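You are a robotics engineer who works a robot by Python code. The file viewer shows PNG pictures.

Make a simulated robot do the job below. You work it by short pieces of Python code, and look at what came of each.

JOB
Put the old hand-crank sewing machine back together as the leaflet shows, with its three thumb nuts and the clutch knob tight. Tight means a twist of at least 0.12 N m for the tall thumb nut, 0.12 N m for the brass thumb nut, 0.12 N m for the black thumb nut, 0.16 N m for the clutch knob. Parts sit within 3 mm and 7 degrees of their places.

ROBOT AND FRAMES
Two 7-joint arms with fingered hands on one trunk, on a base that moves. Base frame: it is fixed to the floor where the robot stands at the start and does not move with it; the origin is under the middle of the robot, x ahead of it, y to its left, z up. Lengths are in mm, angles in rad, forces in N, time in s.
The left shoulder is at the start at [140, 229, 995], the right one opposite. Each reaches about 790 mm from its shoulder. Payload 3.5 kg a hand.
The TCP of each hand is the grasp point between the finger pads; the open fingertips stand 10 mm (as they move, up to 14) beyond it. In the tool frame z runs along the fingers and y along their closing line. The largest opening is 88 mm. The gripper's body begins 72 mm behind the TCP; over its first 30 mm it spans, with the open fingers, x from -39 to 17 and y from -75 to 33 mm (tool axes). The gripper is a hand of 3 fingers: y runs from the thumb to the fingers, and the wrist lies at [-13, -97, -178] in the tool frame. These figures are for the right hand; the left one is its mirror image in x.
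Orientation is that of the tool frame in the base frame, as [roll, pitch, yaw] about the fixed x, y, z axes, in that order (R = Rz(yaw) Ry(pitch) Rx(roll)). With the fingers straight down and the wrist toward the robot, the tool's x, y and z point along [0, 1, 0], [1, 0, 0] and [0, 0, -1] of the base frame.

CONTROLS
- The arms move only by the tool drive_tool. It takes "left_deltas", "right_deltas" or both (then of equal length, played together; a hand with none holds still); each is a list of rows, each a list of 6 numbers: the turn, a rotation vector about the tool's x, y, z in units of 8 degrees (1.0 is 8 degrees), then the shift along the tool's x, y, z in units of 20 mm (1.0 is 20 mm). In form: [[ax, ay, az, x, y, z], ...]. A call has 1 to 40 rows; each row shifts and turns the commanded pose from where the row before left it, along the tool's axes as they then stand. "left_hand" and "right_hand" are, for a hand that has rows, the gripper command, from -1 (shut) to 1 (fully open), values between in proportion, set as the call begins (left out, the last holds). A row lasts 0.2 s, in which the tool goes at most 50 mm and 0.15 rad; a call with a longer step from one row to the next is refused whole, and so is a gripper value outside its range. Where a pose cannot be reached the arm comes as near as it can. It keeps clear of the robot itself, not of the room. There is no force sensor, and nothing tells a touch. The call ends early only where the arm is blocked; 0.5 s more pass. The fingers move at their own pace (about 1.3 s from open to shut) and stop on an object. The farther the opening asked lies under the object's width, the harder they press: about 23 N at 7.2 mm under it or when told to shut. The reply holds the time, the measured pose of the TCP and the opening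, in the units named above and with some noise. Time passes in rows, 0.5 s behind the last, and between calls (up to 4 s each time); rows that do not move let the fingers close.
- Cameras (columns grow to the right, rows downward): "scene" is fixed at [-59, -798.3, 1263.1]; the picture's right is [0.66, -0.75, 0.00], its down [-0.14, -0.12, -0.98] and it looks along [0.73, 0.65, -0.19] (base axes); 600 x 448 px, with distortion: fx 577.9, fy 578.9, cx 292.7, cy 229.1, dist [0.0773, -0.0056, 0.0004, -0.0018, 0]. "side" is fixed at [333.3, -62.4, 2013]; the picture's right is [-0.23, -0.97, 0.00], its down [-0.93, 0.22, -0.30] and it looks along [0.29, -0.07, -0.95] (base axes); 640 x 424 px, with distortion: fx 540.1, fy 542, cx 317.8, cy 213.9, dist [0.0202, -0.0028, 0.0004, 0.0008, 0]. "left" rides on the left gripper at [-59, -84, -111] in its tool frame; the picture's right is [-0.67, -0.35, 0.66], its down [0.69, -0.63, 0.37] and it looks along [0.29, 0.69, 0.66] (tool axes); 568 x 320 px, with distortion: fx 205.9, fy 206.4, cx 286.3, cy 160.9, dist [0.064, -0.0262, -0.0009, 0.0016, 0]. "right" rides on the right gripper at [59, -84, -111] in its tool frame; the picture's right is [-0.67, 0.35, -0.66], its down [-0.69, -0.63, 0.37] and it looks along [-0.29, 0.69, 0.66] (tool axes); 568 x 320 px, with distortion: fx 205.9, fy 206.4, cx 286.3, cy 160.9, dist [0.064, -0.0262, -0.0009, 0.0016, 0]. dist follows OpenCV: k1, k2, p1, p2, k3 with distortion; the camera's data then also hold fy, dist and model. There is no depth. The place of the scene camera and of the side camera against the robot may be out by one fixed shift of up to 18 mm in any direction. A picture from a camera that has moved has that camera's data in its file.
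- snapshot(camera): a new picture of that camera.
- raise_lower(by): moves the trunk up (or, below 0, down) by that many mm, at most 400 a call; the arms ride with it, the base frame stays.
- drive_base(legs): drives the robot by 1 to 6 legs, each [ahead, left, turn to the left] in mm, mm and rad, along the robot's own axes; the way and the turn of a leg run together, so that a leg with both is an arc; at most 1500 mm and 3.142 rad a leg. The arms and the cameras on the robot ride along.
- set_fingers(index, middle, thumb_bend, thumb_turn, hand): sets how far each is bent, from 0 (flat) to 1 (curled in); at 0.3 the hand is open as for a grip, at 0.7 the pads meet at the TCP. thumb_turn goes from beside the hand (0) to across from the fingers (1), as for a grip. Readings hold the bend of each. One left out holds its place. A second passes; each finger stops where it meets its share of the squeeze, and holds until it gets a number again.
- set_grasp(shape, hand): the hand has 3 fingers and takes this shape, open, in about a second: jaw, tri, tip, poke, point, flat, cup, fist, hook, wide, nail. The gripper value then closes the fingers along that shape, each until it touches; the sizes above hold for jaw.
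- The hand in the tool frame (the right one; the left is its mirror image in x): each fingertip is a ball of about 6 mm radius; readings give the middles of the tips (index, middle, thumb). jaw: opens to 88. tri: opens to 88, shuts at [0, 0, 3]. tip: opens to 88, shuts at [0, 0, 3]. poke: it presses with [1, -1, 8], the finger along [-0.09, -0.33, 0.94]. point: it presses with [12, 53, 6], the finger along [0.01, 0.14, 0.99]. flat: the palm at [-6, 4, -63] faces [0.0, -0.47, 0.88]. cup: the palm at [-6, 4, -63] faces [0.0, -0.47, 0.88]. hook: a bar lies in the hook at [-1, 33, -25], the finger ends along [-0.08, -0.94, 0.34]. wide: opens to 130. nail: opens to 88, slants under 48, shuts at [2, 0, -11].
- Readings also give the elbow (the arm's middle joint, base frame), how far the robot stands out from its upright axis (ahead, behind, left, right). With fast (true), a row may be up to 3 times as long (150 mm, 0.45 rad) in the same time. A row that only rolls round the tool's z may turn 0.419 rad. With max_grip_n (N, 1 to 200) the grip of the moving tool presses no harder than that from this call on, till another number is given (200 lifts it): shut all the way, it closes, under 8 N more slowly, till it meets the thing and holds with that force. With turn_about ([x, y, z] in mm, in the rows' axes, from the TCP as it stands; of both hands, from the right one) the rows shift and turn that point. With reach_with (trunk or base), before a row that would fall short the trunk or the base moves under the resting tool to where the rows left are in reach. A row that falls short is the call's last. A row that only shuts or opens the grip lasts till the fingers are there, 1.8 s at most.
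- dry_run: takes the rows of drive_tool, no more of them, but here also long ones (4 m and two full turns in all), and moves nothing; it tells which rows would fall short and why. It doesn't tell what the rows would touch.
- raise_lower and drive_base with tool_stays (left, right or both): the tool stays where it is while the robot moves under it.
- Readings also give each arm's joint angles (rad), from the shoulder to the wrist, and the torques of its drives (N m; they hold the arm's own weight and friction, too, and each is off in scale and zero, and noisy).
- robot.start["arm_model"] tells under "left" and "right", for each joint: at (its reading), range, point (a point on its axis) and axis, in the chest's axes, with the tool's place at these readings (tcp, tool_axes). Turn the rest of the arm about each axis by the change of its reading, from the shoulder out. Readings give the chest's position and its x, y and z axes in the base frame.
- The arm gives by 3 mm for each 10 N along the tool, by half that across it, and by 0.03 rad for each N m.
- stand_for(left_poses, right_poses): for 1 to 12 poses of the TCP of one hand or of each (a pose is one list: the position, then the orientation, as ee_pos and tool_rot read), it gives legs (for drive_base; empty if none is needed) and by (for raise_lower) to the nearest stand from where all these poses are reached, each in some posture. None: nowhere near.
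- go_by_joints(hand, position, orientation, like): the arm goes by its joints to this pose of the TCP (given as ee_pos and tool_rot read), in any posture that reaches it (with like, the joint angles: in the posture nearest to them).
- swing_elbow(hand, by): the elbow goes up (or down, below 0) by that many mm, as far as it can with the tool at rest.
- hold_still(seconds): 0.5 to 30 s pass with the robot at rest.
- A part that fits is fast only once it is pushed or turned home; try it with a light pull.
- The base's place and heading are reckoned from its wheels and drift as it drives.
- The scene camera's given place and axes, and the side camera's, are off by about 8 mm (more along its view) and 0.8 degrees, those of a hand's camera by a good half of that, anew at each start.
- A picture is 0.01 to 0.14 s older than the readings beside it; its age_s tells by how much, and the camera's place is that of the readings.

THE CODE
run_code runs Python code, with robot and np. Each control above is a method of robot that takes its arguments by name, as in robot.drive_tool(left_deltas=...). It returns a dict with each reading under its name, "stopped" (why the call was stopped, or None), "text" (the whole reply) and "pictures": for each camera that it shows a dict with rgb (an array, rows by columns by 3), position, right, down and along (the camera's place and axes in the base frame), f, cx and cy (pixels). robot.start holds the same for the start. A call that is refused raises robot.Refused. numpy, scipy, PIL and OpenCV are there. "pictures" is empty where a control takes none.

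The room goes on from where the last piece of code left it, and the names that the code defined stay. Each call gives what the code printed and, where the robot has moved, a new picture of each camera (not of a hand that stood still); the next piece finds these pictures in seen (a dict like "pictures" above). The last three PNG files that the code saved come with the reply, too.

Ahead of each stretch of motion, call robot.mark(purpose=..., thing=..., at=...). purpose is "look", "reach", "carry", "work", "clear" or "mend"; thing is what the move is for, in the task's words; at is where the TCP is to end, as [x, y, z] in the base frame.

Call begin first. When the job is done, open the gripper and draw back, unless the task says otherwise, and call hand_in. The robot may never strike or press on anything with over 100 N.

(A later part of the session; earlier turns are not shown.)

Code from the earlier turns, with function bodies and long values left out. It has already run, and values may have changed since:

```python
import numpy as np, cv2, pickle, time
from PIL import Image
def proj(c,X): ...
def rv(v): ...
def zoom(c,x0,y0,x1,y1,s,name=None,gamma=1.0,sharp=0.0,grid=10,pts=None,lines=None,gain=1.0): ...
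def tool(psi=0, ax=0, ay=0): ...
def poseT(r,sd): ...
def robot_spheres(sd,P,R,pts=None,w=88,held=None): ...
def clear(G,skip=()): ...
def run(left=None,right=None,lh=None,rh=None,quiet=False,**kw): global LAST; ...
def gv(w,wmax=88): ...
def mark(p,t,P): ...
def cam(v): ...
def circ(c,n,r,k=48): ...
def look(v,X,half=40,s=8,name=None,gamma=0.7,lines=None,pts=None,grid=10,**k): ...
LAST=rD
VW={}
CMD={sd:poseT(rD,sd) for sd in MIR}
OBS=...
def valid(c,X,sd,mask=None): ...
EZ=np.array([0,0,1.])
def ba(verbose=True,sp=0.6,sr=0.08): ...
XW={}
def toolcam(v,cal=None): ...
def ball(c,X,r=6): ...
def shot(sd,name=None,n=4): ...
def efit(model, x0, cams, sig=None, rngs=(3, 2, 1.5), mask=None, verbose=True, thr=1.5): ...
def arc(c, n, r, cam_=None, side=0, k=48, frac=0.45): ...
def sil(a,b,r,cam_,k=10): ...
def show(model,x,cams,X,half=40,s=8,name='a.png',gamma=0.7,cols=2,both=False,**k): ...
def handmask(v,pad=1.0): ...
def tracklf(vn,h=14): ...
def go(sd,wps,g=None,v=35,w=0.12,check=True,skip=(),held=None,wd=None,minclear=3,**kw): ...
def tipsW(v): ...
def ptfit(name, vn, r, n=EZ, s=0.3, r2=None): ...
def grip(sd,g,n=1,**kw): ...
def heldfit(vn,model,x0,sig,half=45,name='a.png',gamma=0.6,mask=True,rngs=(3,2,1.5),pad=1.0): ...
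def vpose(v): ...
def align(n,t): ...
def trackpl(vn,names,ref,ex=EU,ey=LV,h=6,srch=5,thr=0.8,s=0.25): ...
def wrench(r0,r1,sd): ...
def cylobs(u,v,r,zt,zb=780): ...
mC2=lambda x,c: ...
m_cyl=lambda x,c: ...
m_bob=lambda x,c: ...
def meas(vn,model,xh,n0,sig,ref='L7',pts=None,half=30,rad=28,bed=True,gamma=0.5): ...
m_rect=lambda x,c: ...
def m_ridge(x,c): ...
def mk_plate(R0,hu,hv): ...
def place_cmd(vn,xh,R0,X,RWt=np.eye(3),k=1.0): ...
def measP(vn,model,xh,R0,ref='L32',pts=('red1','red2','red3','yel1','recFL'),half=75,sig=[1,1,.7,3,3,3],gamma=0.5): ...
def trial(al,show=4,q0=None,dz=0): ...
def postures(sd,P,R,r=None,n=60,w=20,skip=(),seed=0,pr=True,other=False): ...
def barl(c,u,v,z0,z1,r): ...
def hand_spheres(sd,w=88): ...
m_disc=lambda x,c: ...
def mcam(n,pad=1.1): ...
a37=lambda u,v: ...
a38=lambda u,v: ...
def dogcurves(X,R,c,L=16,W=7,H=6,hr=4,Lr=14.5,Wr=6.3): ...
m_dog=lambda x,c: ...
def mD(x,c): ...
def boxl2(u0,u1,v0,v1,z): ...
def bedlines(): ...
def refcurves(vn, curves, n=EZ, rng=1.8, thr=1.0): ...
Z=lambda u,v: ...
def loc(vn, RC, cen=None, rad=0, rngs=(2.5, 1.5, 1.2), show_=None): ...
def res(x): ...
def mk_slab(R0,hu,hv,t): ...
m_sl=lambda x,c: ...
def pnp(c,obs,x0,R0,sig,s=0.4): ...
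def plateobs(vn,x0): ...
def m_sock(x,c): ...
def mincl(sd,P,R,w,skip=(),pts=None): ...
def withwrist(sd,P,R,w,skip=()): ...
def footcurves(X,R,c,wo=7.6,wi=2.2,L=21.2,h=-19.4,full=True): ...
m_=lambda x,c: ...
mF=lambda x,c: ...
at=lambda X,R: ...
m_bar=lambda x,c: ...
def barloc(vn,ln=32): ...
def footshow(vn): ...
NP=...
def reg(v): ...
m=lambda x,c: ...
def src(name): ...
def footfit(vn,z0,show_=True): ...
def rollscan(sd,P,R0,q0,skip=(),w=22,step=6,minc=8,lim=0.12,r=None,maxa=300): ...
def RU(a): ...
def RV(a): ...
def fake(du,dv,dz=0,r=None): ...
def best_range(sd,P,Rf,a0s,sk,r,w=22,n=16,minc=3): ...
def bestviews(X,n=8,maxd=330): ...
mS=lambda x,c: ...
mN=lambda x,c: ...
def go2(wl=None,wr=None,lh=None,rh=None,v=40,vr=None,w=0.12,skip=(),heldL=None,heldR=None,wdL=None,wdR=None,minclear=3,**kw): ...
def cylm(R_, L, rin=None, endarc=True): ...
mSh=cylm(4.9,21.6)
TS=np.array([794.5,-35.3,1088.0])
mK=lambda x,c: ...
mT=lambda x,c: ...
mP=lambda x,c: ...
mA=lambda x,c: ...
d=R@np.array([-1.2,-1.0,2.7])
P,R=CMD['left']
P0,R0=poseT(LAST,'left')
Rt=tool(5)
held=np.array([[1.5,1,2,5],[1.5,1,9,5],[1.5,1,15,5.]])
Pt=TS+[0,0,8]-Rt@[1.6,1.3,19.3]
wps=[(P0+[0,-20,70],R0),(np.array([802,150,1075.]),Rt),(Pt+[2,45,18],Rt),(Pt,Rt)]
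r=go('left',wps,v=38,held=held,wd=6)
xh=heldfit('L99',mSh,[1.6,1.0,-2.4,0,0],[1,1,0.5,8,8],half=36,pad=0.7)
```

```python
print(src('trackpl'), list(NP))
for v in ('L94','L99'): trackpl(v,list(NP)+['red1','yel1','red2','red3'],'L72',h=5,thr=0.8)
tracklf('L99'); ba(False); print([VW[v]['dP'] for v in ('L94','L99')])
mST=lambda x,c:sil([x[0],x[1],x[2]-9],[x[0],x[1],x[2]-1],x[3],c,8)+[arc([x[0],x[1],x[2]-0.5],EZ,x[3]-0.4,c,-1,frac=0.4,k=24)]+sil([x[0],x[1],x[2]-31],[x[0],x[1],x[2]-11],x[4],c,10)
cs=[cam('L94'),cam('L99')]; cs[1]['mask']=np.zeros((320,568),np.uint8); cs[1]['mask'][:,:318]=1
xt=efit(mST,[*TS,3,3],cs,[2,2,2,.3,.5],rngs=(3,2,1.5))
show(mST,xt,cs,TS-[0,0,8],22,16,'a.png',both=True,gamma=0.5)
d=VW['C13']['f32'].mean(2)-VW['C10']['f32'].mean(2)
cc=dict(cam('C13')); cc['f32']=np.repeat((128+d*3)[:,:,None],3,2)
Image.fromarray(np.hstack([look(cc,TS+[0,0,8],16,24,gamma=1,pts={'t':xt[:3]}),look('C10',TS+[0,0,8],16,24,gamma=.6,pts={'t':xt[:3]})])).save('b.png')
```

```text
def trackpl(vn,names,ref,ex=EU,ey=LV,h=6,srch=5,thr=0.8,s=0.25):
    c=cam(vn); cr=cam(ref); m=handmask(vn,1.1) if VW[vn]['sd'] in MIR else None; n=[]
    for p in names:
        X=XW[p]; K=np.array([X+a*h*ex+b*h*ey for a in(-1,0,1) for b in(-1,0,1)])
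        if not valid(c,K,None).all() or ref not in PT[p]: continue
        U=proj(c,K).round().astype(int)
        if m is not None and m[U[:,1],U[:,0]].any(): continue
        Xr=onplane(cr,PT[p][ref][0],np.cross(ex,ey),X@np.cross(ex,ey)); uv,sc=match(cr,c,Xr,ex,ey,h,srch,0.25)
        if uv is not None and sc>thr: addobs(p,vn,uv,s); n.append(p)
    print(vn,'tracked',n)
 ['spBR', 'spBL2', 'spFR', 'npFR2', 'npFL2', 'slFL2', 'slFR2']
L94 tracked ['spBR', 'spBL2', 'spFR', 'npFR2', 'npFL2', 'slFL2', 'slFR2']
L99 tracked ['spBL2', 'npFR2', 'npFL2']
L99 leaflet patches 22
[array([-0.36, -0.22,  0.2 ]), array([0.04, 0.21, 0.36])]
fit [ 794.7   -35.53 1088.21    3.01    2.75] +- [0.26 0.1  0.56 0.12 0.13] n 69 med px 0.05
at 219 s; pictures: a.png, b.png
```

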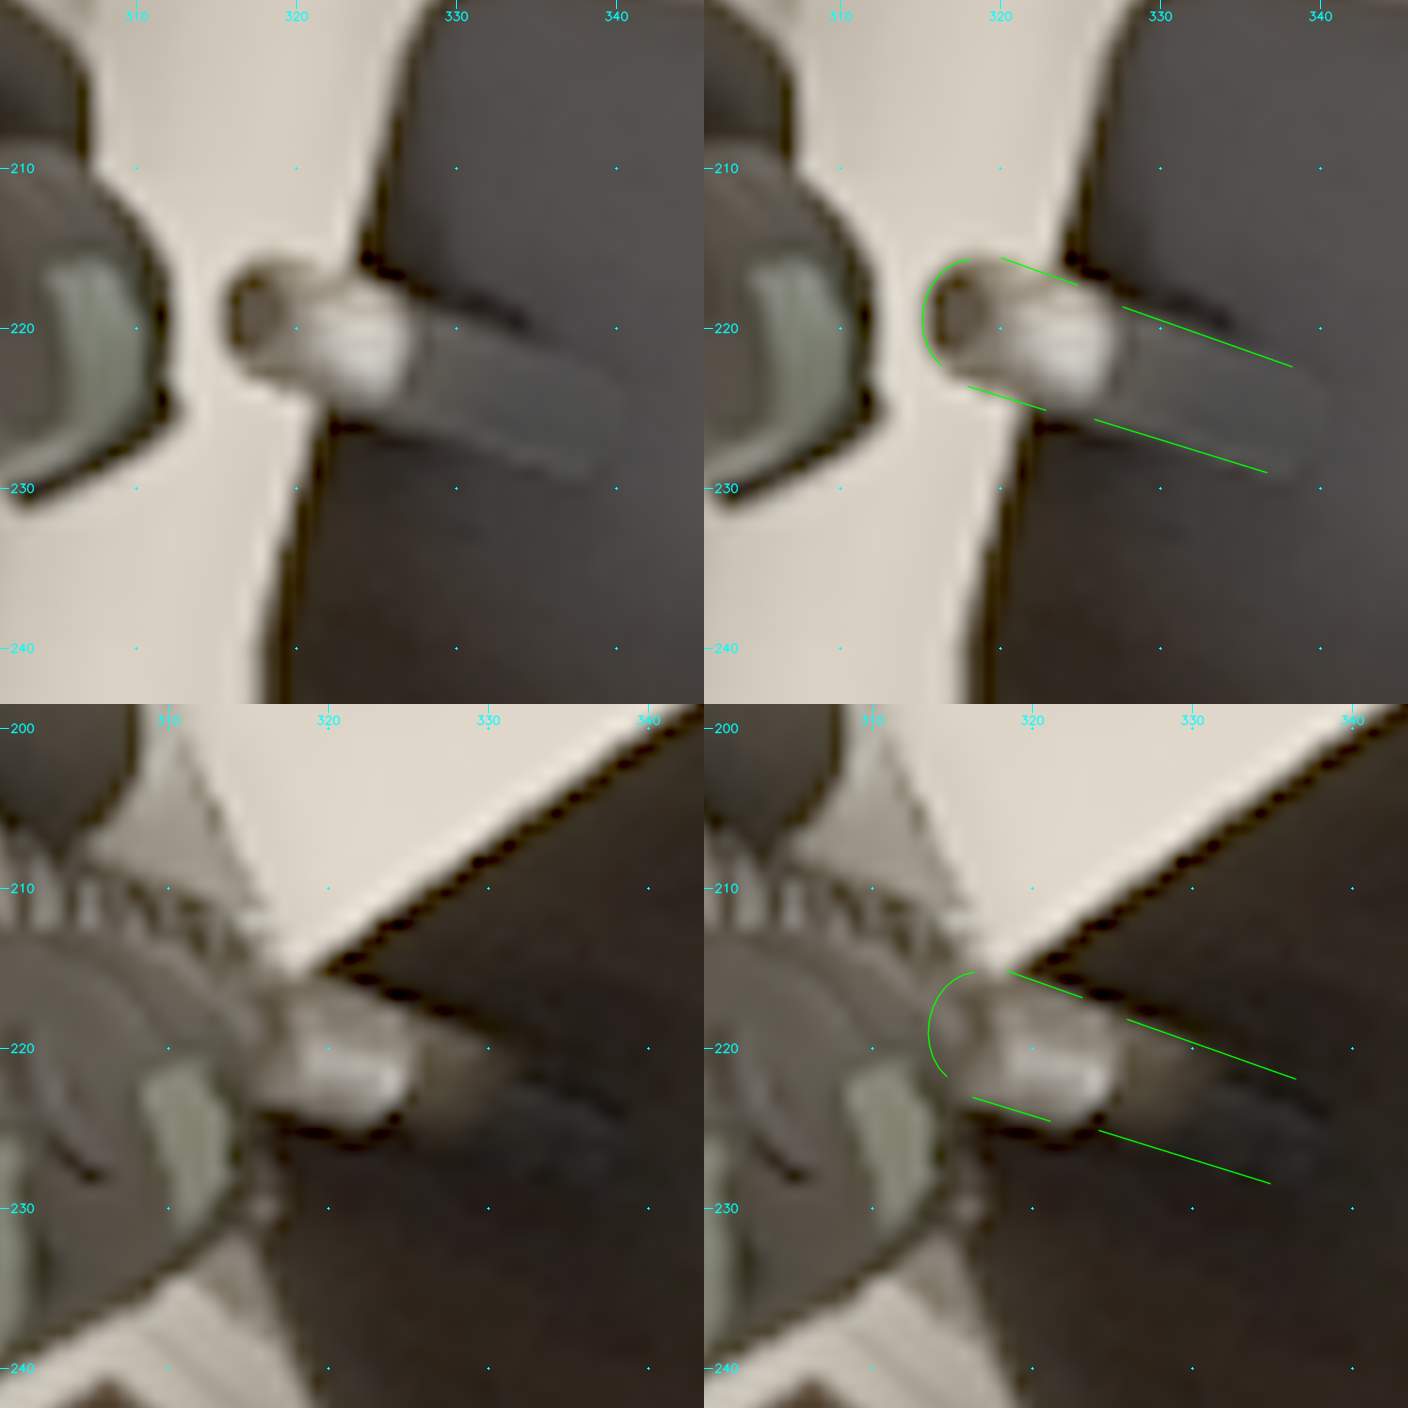

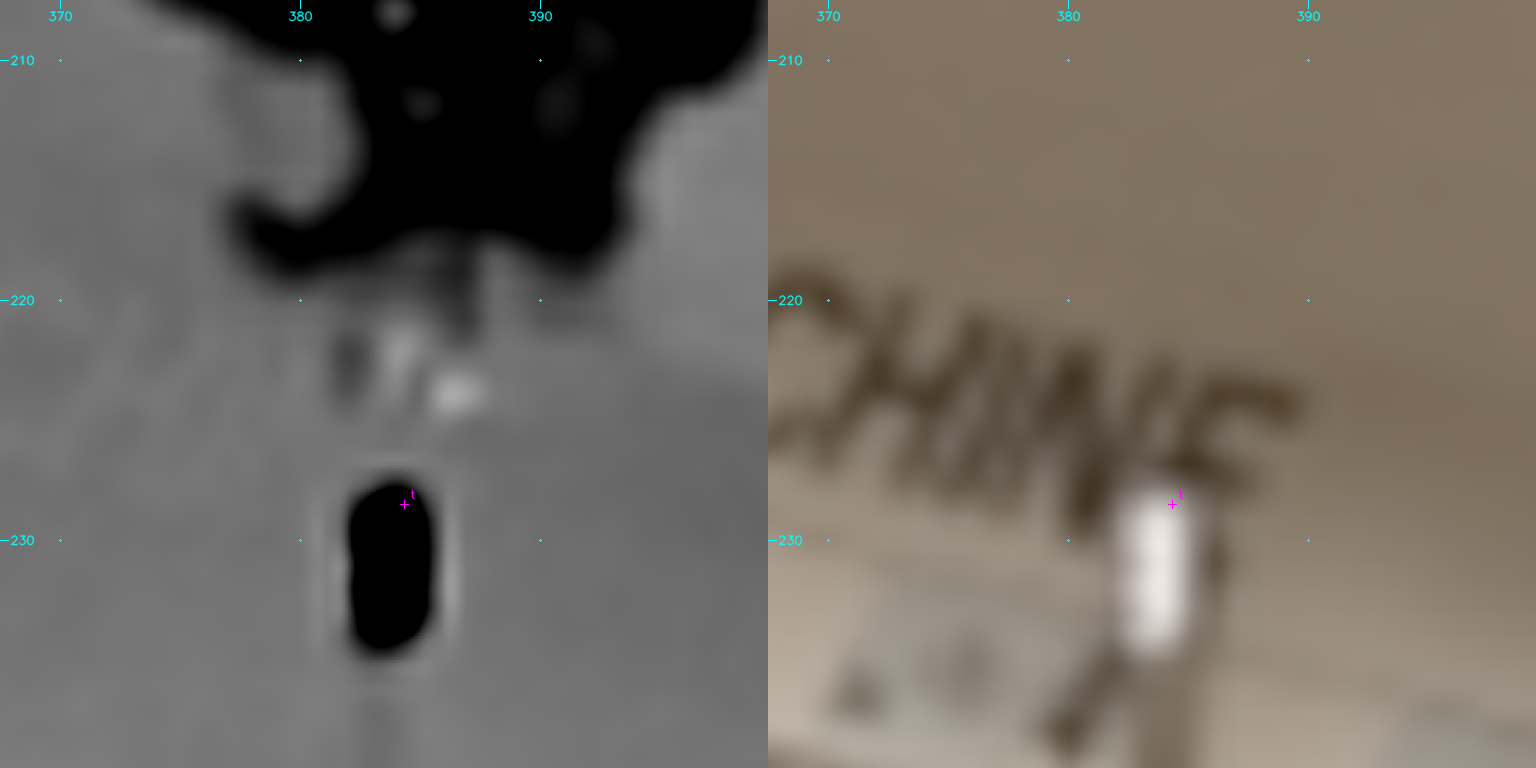

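```python
TS=xt[:3].copy(); P,R=vpose('L99'); print(P,VW['L99']['Pe'],VW['L99']['Pi'])
c=cam('C13'); n=rv(np.radians([xh[3],xh[4],0]))@EZ; a=P+R@xh[:3]; b=P+R@(xh[:3]+21.6*n); print(a,b)
L=[ball(c,t,r_) for t,r_ in zip(tipsW('L99'),(6,6,6.8))]+sil(a,b,4.9,c)+[circ(b,EZ,4.9)]+sil(TS,TS-[0,0,30],3,c)
i1=np.hstack([look('C13',TS+[0,0,12],20,20,gamma=0.6,sharp=0.6),look('C13',TS+[0,0,12],20,20,gamma=0.6,lines=L)])
tc=toolcam('L99')
i2=np.hstack([zoom(toolcam('L98'),282,195,326,235,18,gamma=0.5,sharp=0.7),zoom(tc,282,195,326,235,18,gamma=0.5,sharp=0.7)])
Image.fromarray(i1).save('a.png'); Image.fromarray(i2).save('b.png'); print(c['position'],c['right'])
```

```text
[ 792.9   -37.84 1114.99] [ 793.29  -38.32 1115.1 ] [ 792.42  -37.78 1114.16]
[ 794.08  -36.06 1117.49] [ 791.99  -36.76 1096.  ]
[ 195.96 -758.64 1264.44] [ 0.86 -0.51  0.01]
at 219 s; pictures: a.png, b.png
```

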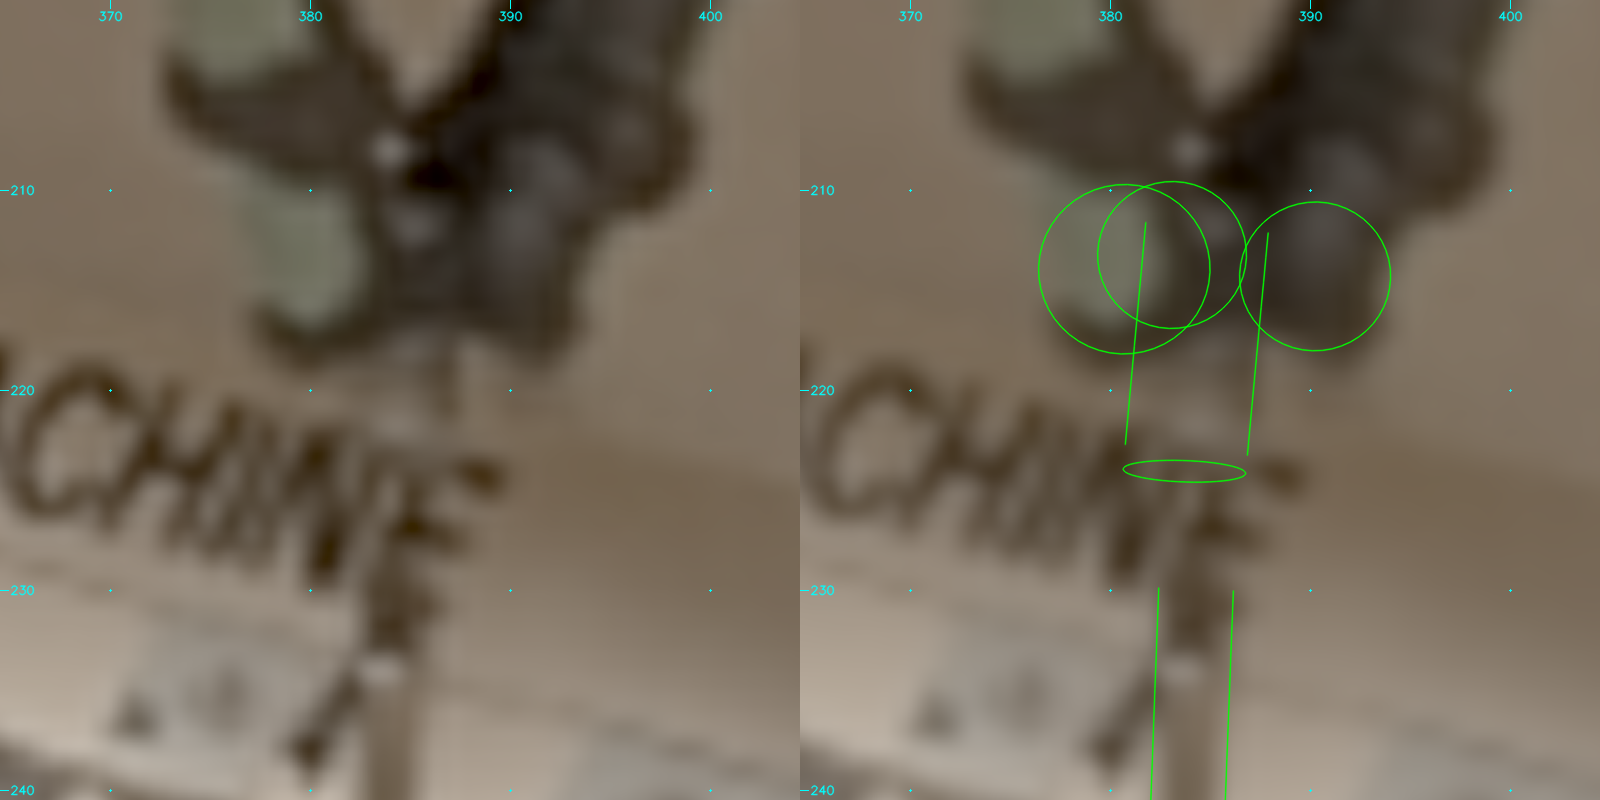

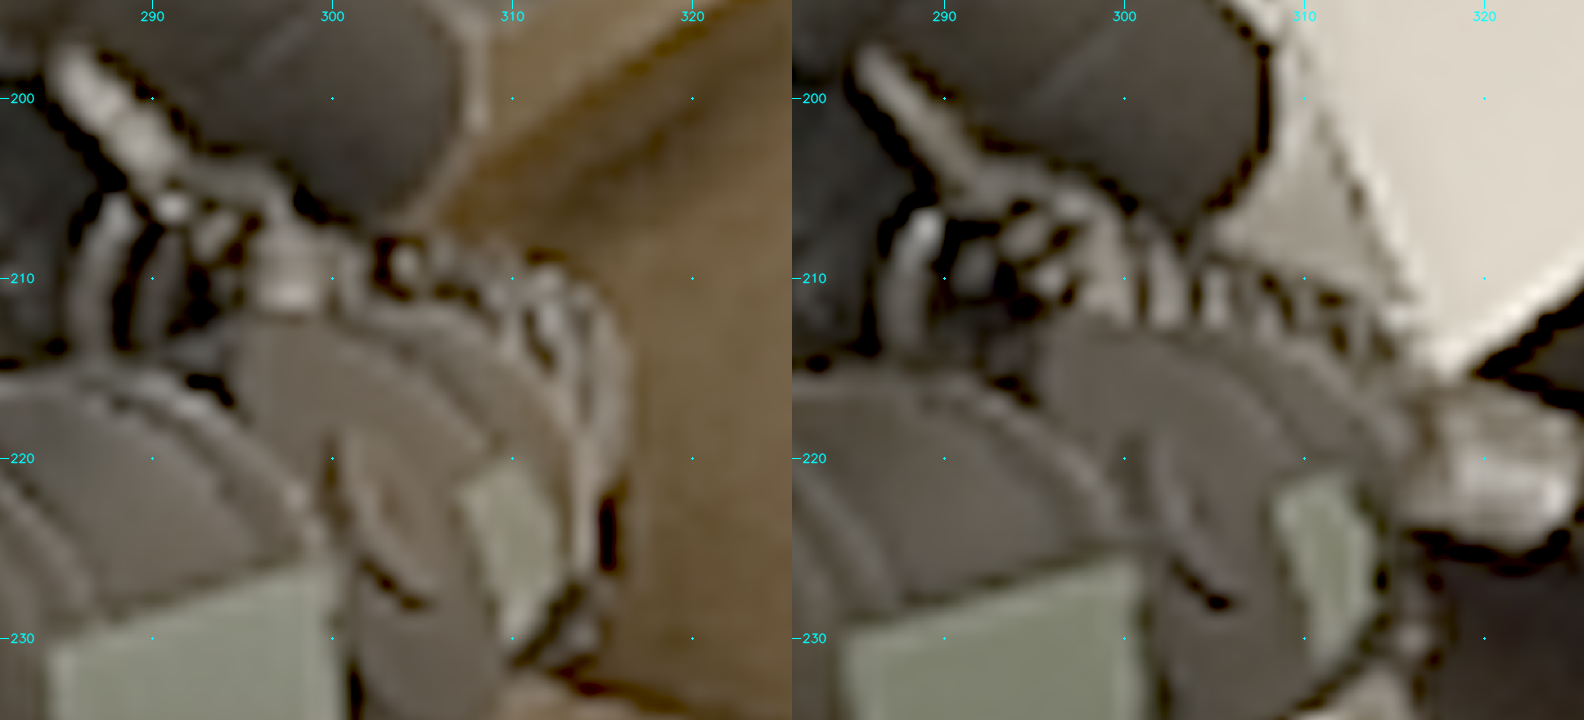

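```python
rf=LAST; P,R=CMD['left']
r=run(left=[(P+[1.4,0.5,-3],R),(P+[1.7,0.6,-6],R)]); print(wrench(rf,r,'left'),r['left_fingertips'])
def regtop(v,n=12):
    shot('left',v,n); trackpl(v,list(NP)+['red1','yel1','red2','red3'],'L72',h=5,thr=0.8); tracklf(v); ba(False); print(v,VW[v]['dP'],vpose(v)[0])
regtop('L100'); shot('scene','C14',16)
c=cam('L100'); P,R=vpose('L100'); print('bottom',P+R@[1.96,-0.07,19.2])
mm=lambda x,c: mST(xt,c)+[np.array(l)@R.T+P for l in mSh([1.7,0.8,-2.4,2.3,0.7],toolcam('L100'))]
show(mm,None,[c],TS,22,18,'a.png',both=True,gamma=0.5,sharp=0.6)
d=VW['C14']['f32'].mean(2)-VW['C10']['f32'].mean(2); cc=dict(cam('C14')); cc['f32']=np.repeat((128+d*3)[:,:,None],3,2)
Image.fromarray(np.hstack([look(cc,TS+[0,0,8],16,24,gamma=1),look('C14',TS+[0,0,8],16,24,gamma=.6)])).save('b.png')
```

```text
NOTE ["left joints allow a turn about the tool's z of: [2.618, -0.873]"]
left P [ 795.   -36.6 1109.2] err [-1.5  0.1  2.2] rot [-0.1 -0.3 -0.1] w 3.9 q [ 1.82  0.46 -1.22  1.62  1.8  -2.06  2.3 ] elb [ 665.  254. 1261.] stop None
[ 0.89 -0.87 -0.51] [[-5.3, 6.6, 2.8], [9.8, 5.4, 3.0], [0.3, -9.2, 1.5]]
L100 ee-cmd [-1.5  0.1  2.2] cam-cmd [-1.9  1.9  2.2] rot [-0.2  -0.3  -0.03]
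L100 tracked ['spBL2', 'npFR2', 'npFL2']
L100 leaflet patches 24
L100 [-0.6   0.18  0.03] [ 794.23  -35.53 1109.22]
bottom [ 794.08  -33.66 1090.01]
at 219 s; pictures: scene, left, side, a.png, b.png
```

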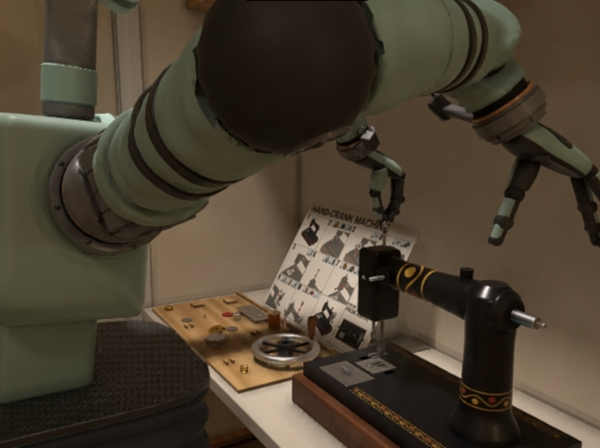

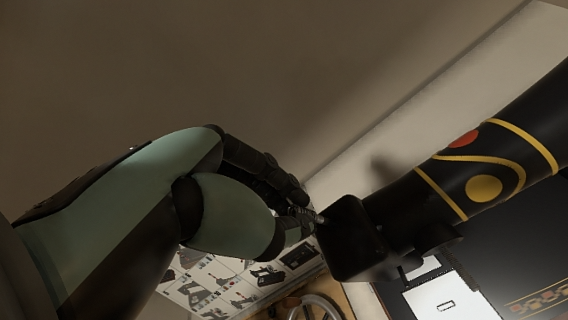

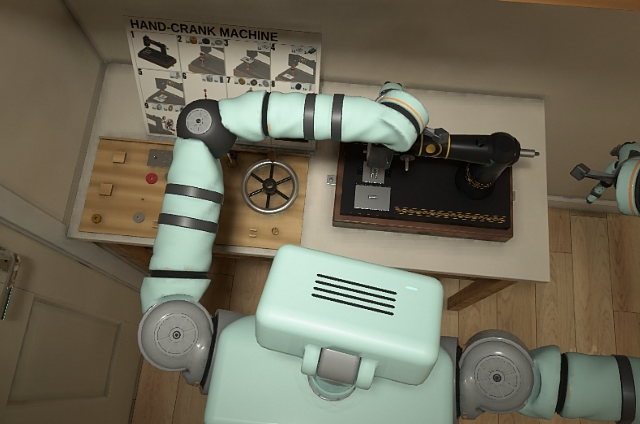

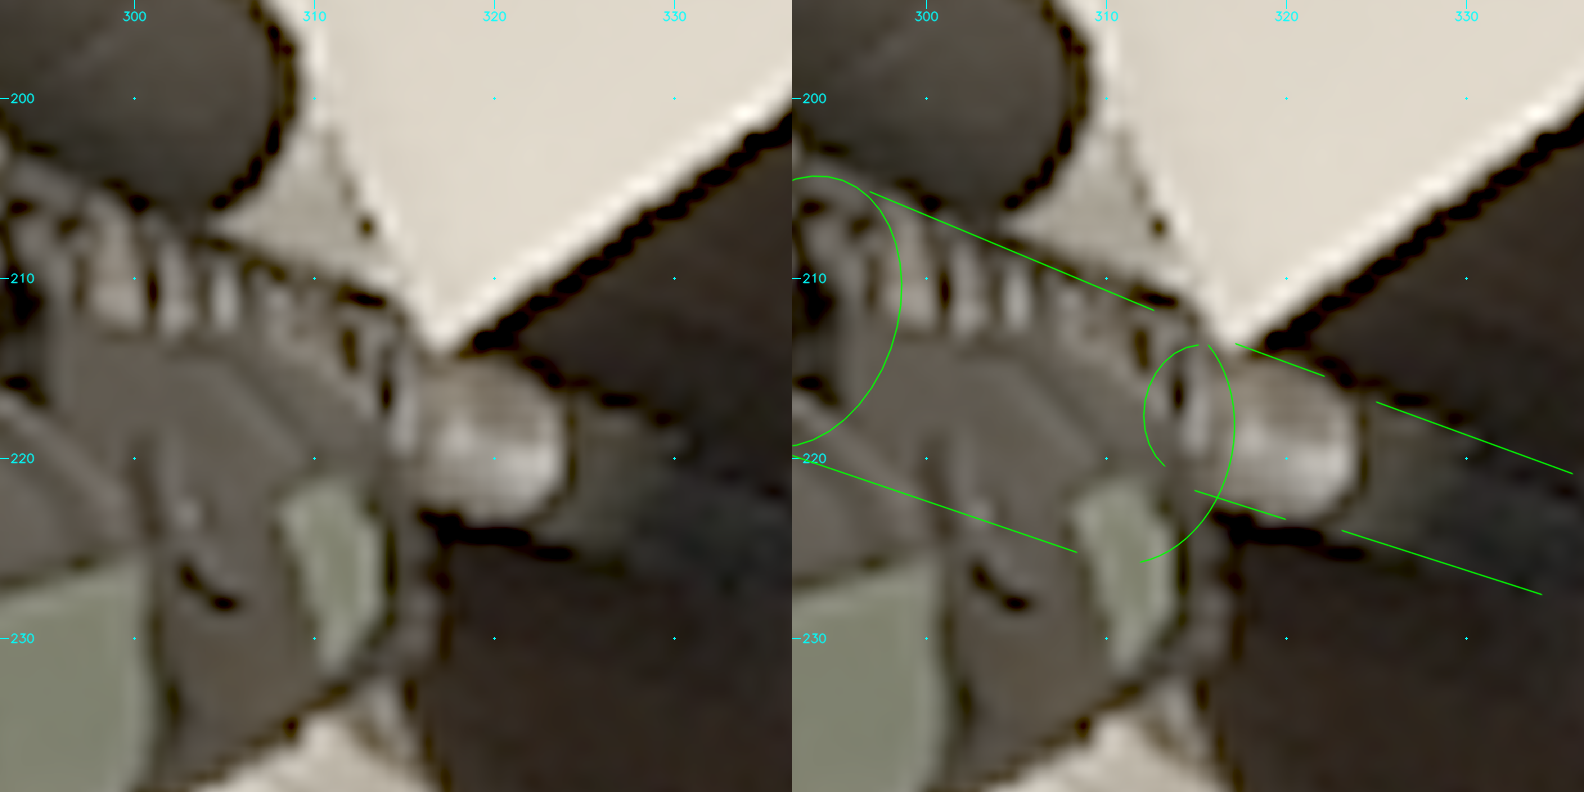

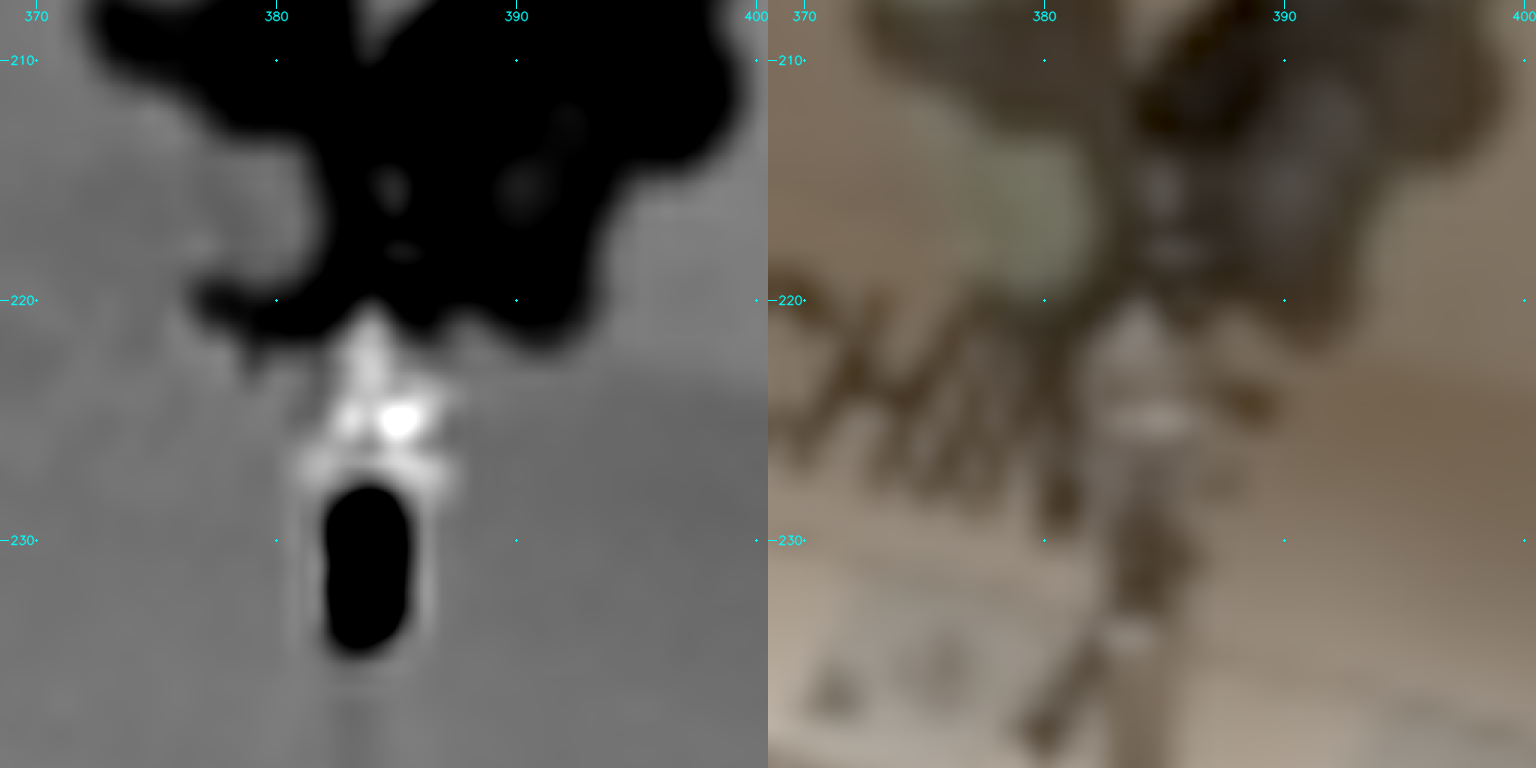

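```python
P,R=CMD['left']
r=run(left=[(P+[-0.5,-1.4,-1],R),(P+[-0.6,-1.5,-4],R),(P+[-0.6,-1.5,-7],R)]); print(wrench(rf,r,'left'),r['left_fingertips'])
regtop('L101')
c=cam('L101'); P,R=vpose('L101'); print('bottom',P+R@[1.96,-0.07,19.2])
show(mm,None,[c],TS,22,18,'a.png',both=True,gamma=0.5,sharp=0.6)
```

```text
NOTE ["left joints allow a turn about the tool's z of: [2.793, -0.873]"]
left P [ 792.8  -37.7 1101.8] err [-3.2  0.5  1.8] rot [ 0.  -0.3 -0.1] w 2.5 q [ 1.81  0.45 -1.23  1.62  1.78 -2.05  2.3 ] elb [ 667.  257. 1264.] stop None
[ 0.6   0.04 -0.06] [[-4.6, 8.2, 3.7], [9.8, 5.4, 3.0], [-0.6, -8.7, 3.9]]
L101 ee-cmd [-3.2  0.5  1.8] cam-cmd [-2.2  2.   2.9] rot [-0.11 -0.31  0.06]
L101 tracked ['spBL2', 'npFR2', 'npFL2']
L101 leaflet patches 24
L101 [ 0.14  0.42 -0.21] [ 793.4   -36.52 1102.14]
bottom [ 793.27  -34.63 1082.93]
at 220 s; pictures: scene, left, side, a.png
```

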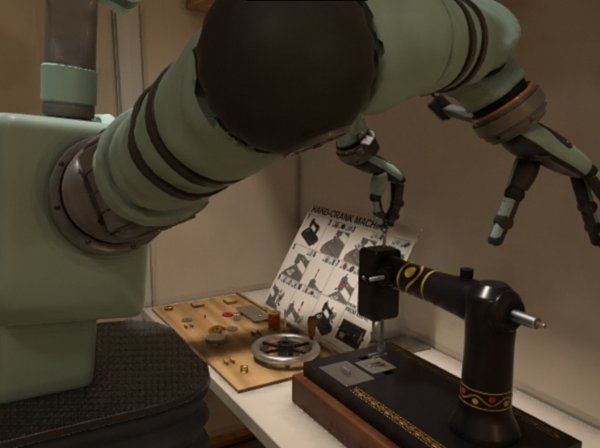

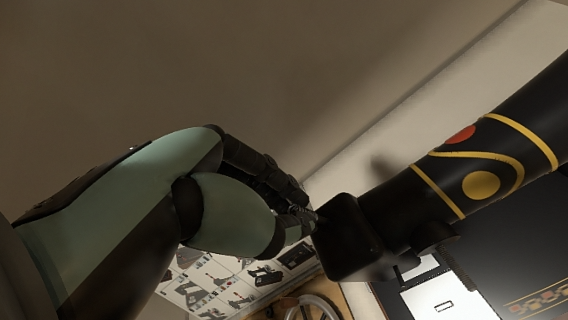

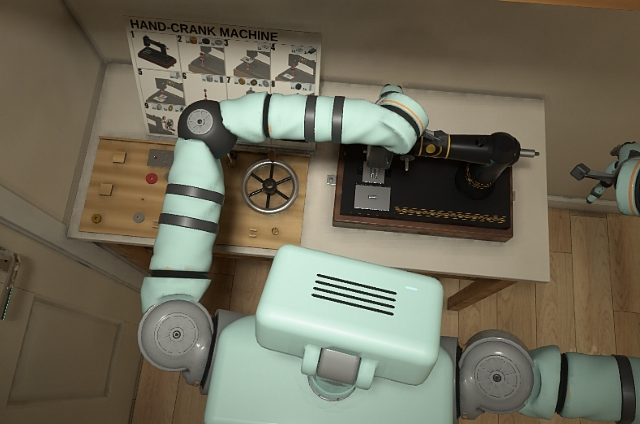

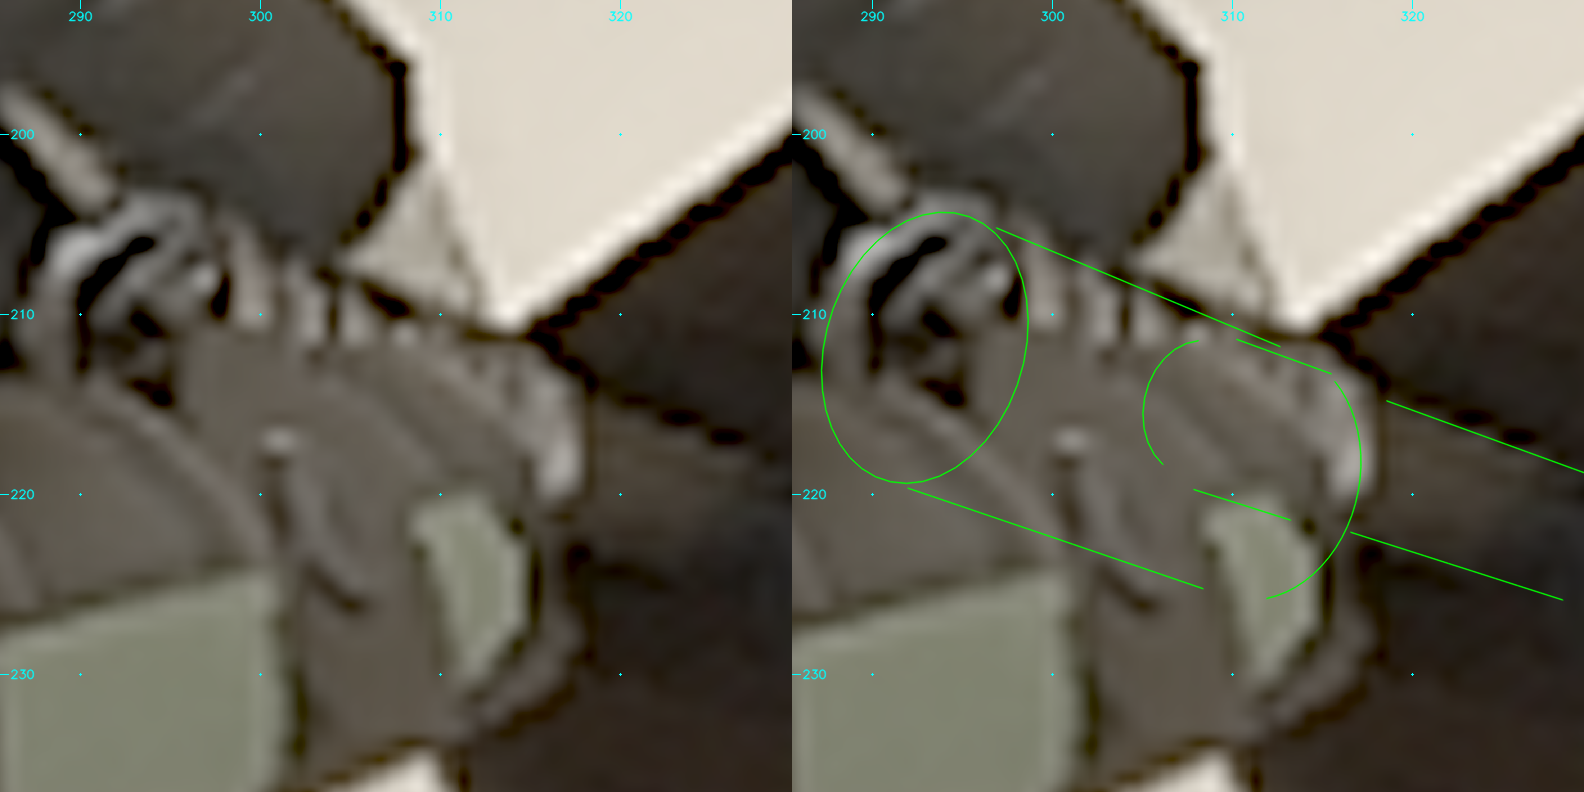

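```python
P,R=CMD['left']
r=run(left=[(P+[0.6,-0.5,-5],R),(P+[0.9,-0.7,-12],R),(P+[0.9,-0.7,-19],R),(P+[0.9,-0.7,-24],R)]); print(wrench(rf,r,'left'),r['left_fingertips'])
if wrench(rf,r,'left')[2]<3:
    mark('clear','steel spring',TS+[0,0,25])
    r=grip('left',gv(30),1,max_grip_n=200)
regtop('L102')
c=cam('L102'); look(c,TS-[0,0,15],30,14,'a.png',gamma=0.5,sharp=0.6,lines=mS([TS[0],TS[1],1078,4.9,1056.5],c));
```

```text
NOTE ["left joints allow a turn about the tool's z of: [2.793, -0.873]"]
left P [ 794.3  -38.4 1078.9] err [-2.6  0.5  2.9] rot [ 0.  -0.3 -0.1] w 2.8 q [ 1.75  0.43 -1.24  1.63  1.72 -2.05  2.32] elb [ 670.  252. 1242.] stop None
[ 1.17  2.33 -0.05] [[-5.3, 6.8, 2.6], [9.8, 5.4, 3.0], [0.7, -7.5, 1.7]]
NOTE ["left joints allow a turn about the tool's z of: [2.793, -0.873]"]
left P [ 794.8  -39.3 1077.7] err [-2.1 -0.4  1.7] rot [ 0.  -0.3 -0.1] w 27.4 q [ 1.75  0.43 -1.24  1.63  1.72 -2.04  2.32] elb [ 670.  252. 1242.] stop None
tips [[-5.4, 21.1, 3.7], [9.5, 21.1, 3.4], [-0.6, -21.8, 3.0]] [0.56, 0.56, 0.58, 1.0]
L102 ee-cmd [-2.1 -0.4  1.7] cam-cmd [-3.   0.2  1.2] rot [-0.13 -0.26 -0.04]
L102 tracked ['spBL2', 'npFR2', 'npFL2']
L102 leaflet patches 16
L102 [-0.68 -0.12  0.14] [ 793.64  -39.11 1077.59]
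at 223 s; pictures: scene, left, side, a.png
```

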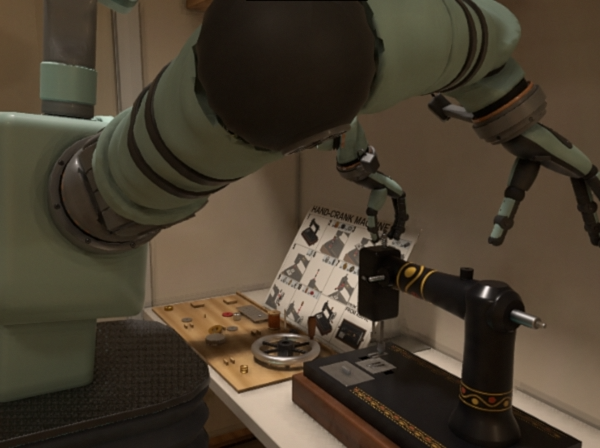

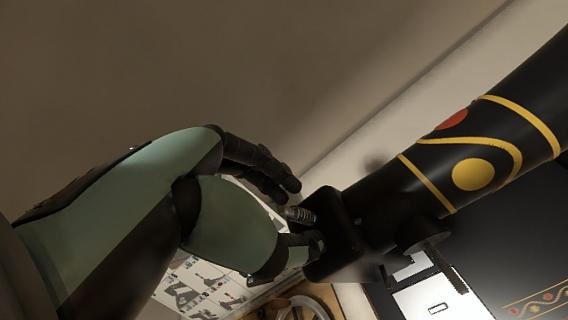

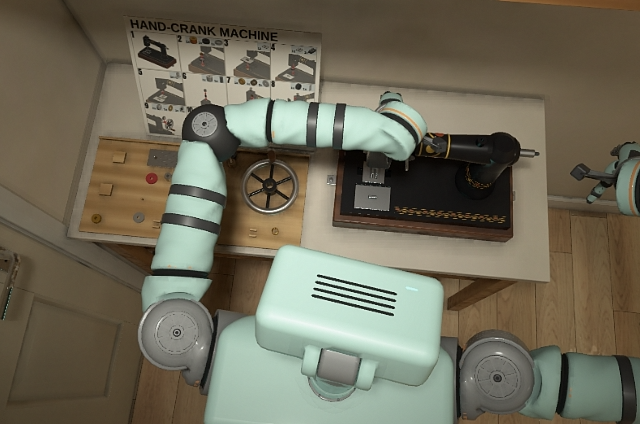

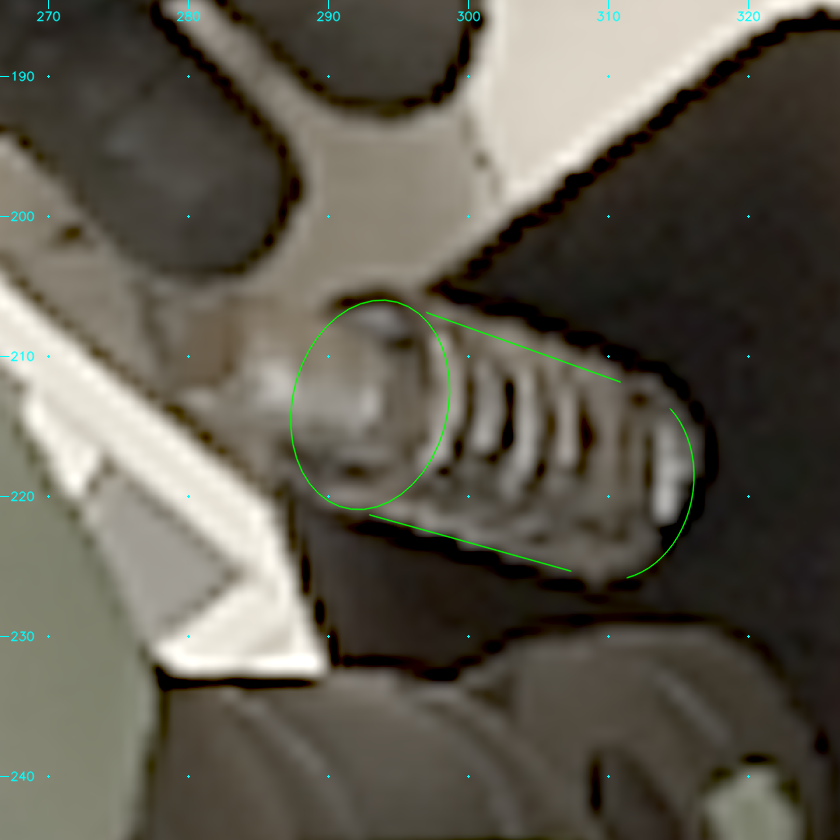

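```python
OBS['topstud']=cylobs(794.7,-35.5,5,1088.3)
TN=XW['tnut'].copy(); print(TN); OBS['tnut']=cylobs(TN[0],TN[1],9,TN[2]); OBS['felt']=cylobs(747.4,493,14.4,790.8)
JN=np.array([2.0,0.8,2.8]); Rn=tool(62)
Pg=TN-[0,0,6]-Rn@JN
for w in (16,28): 
    cl=clear(robot_spheres('left',Pg,Rn,None,w),('tnut',)); print(w,[(k,round(v,1)) for k,v in sorted(cl.items(),key=lambda kv:kv[1])[:4]])
P0,R0=poseT(LAST,'left')
wps=[(P0+[0,10,14],R0),(P0+[-3,50,22],R0),(np.array([772,250,1000.]),tool(30)),(Pg+[0,-12,60],tool(58)),(Pg+[0,0,18],Rn)]
mark('reach','tall thumb nut',Pg)
r=go('left',wps,g=gv(28),v=42,wd=28)
def regb(v,n=8,skip=()):
    shot('left',v,n); c=cam(v); m=handmask(v,1.1)
    for n_,a,b in (('discA',12.94,3.1),('discB',12.94,3.1),('felt',14.3,3.0)):
        if n_ in skip or n_ in GONE: continue
        K=circ(XW[n_],EZ,a,8)
        if not valid(c,K,None).all(): continue
        U=proj(c,K).round().astype(int)
        if m[U[:,1],U[:,0]].sum()<=2: ptfit(n_,v,a,r2=b)
    tracklf(v); ba(False); print(v,VW[v].get('dP'),vpose(v)[0])
GONE=set()
if r:
    regb('L103'); c=cam('L103'); c['mask']=handmask('L103',0.9)
    xn=efit(mN,[*TN,8.9,788.3,3.26],[c],[3,3,0.2,0.1,0.3,0.1]); show(mN,xn,[c],TN-[0,0,6],30,14,'a.png',both=True)
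```

```text
[752.64 450.74 803.7 ]
16 [(('tips', 'table'), 3.7), (('fingers', 'fplate'), 4.3), (('tips', 'fplate'), 7.2), (('fingers', 'table'), 8.1)]
28 [(('fingers', 'fplate'), 2.3), (('tips', 'table'), 3.7), (('tips', 'fplate'), 4.4), (('tips', 'felt'), 5.5)]
left 16 rows ikerr 0.0 q [ 0.94  1.32 -1.39  1.84  1.14 -1.58  2.63] elbow [ 514.  528. 1151.] | upper/chest 9@0, tips/tnut 10@15, tips/topstud 10@0, fingers/topstud 13@0
NOTE ["left joints allow a turn about the tool's z of: [1.396, -0.349]"]
left P [754.1 448.3 817.8] err [-1.4 -0.4  1.6] rot [-0.  -0.2 -0.1] w 26.7 q [ 0.96  1.34 -1.4   1.88  1.15 -1.6   2.66] elb [ 513.  530. 1152.] stop None
L103 ee-cmd [-1.4 -0.4  1.6] cam-cmd [-2.4 -0.9  2.1] rot [-0.02 -0.23  0.03]
L103 leaflet patches 10
L103 [0.3  0.46 0.27] [753.94 448.57 818.33]
fit [753.11 450.53 803.63   8.84 788.4    3.24] +- [0.13 0.18 0.18 0.08 0.26 0.08] n 81 med px 0.14
at 228 s; pictures: scene, left, side, a.png
```

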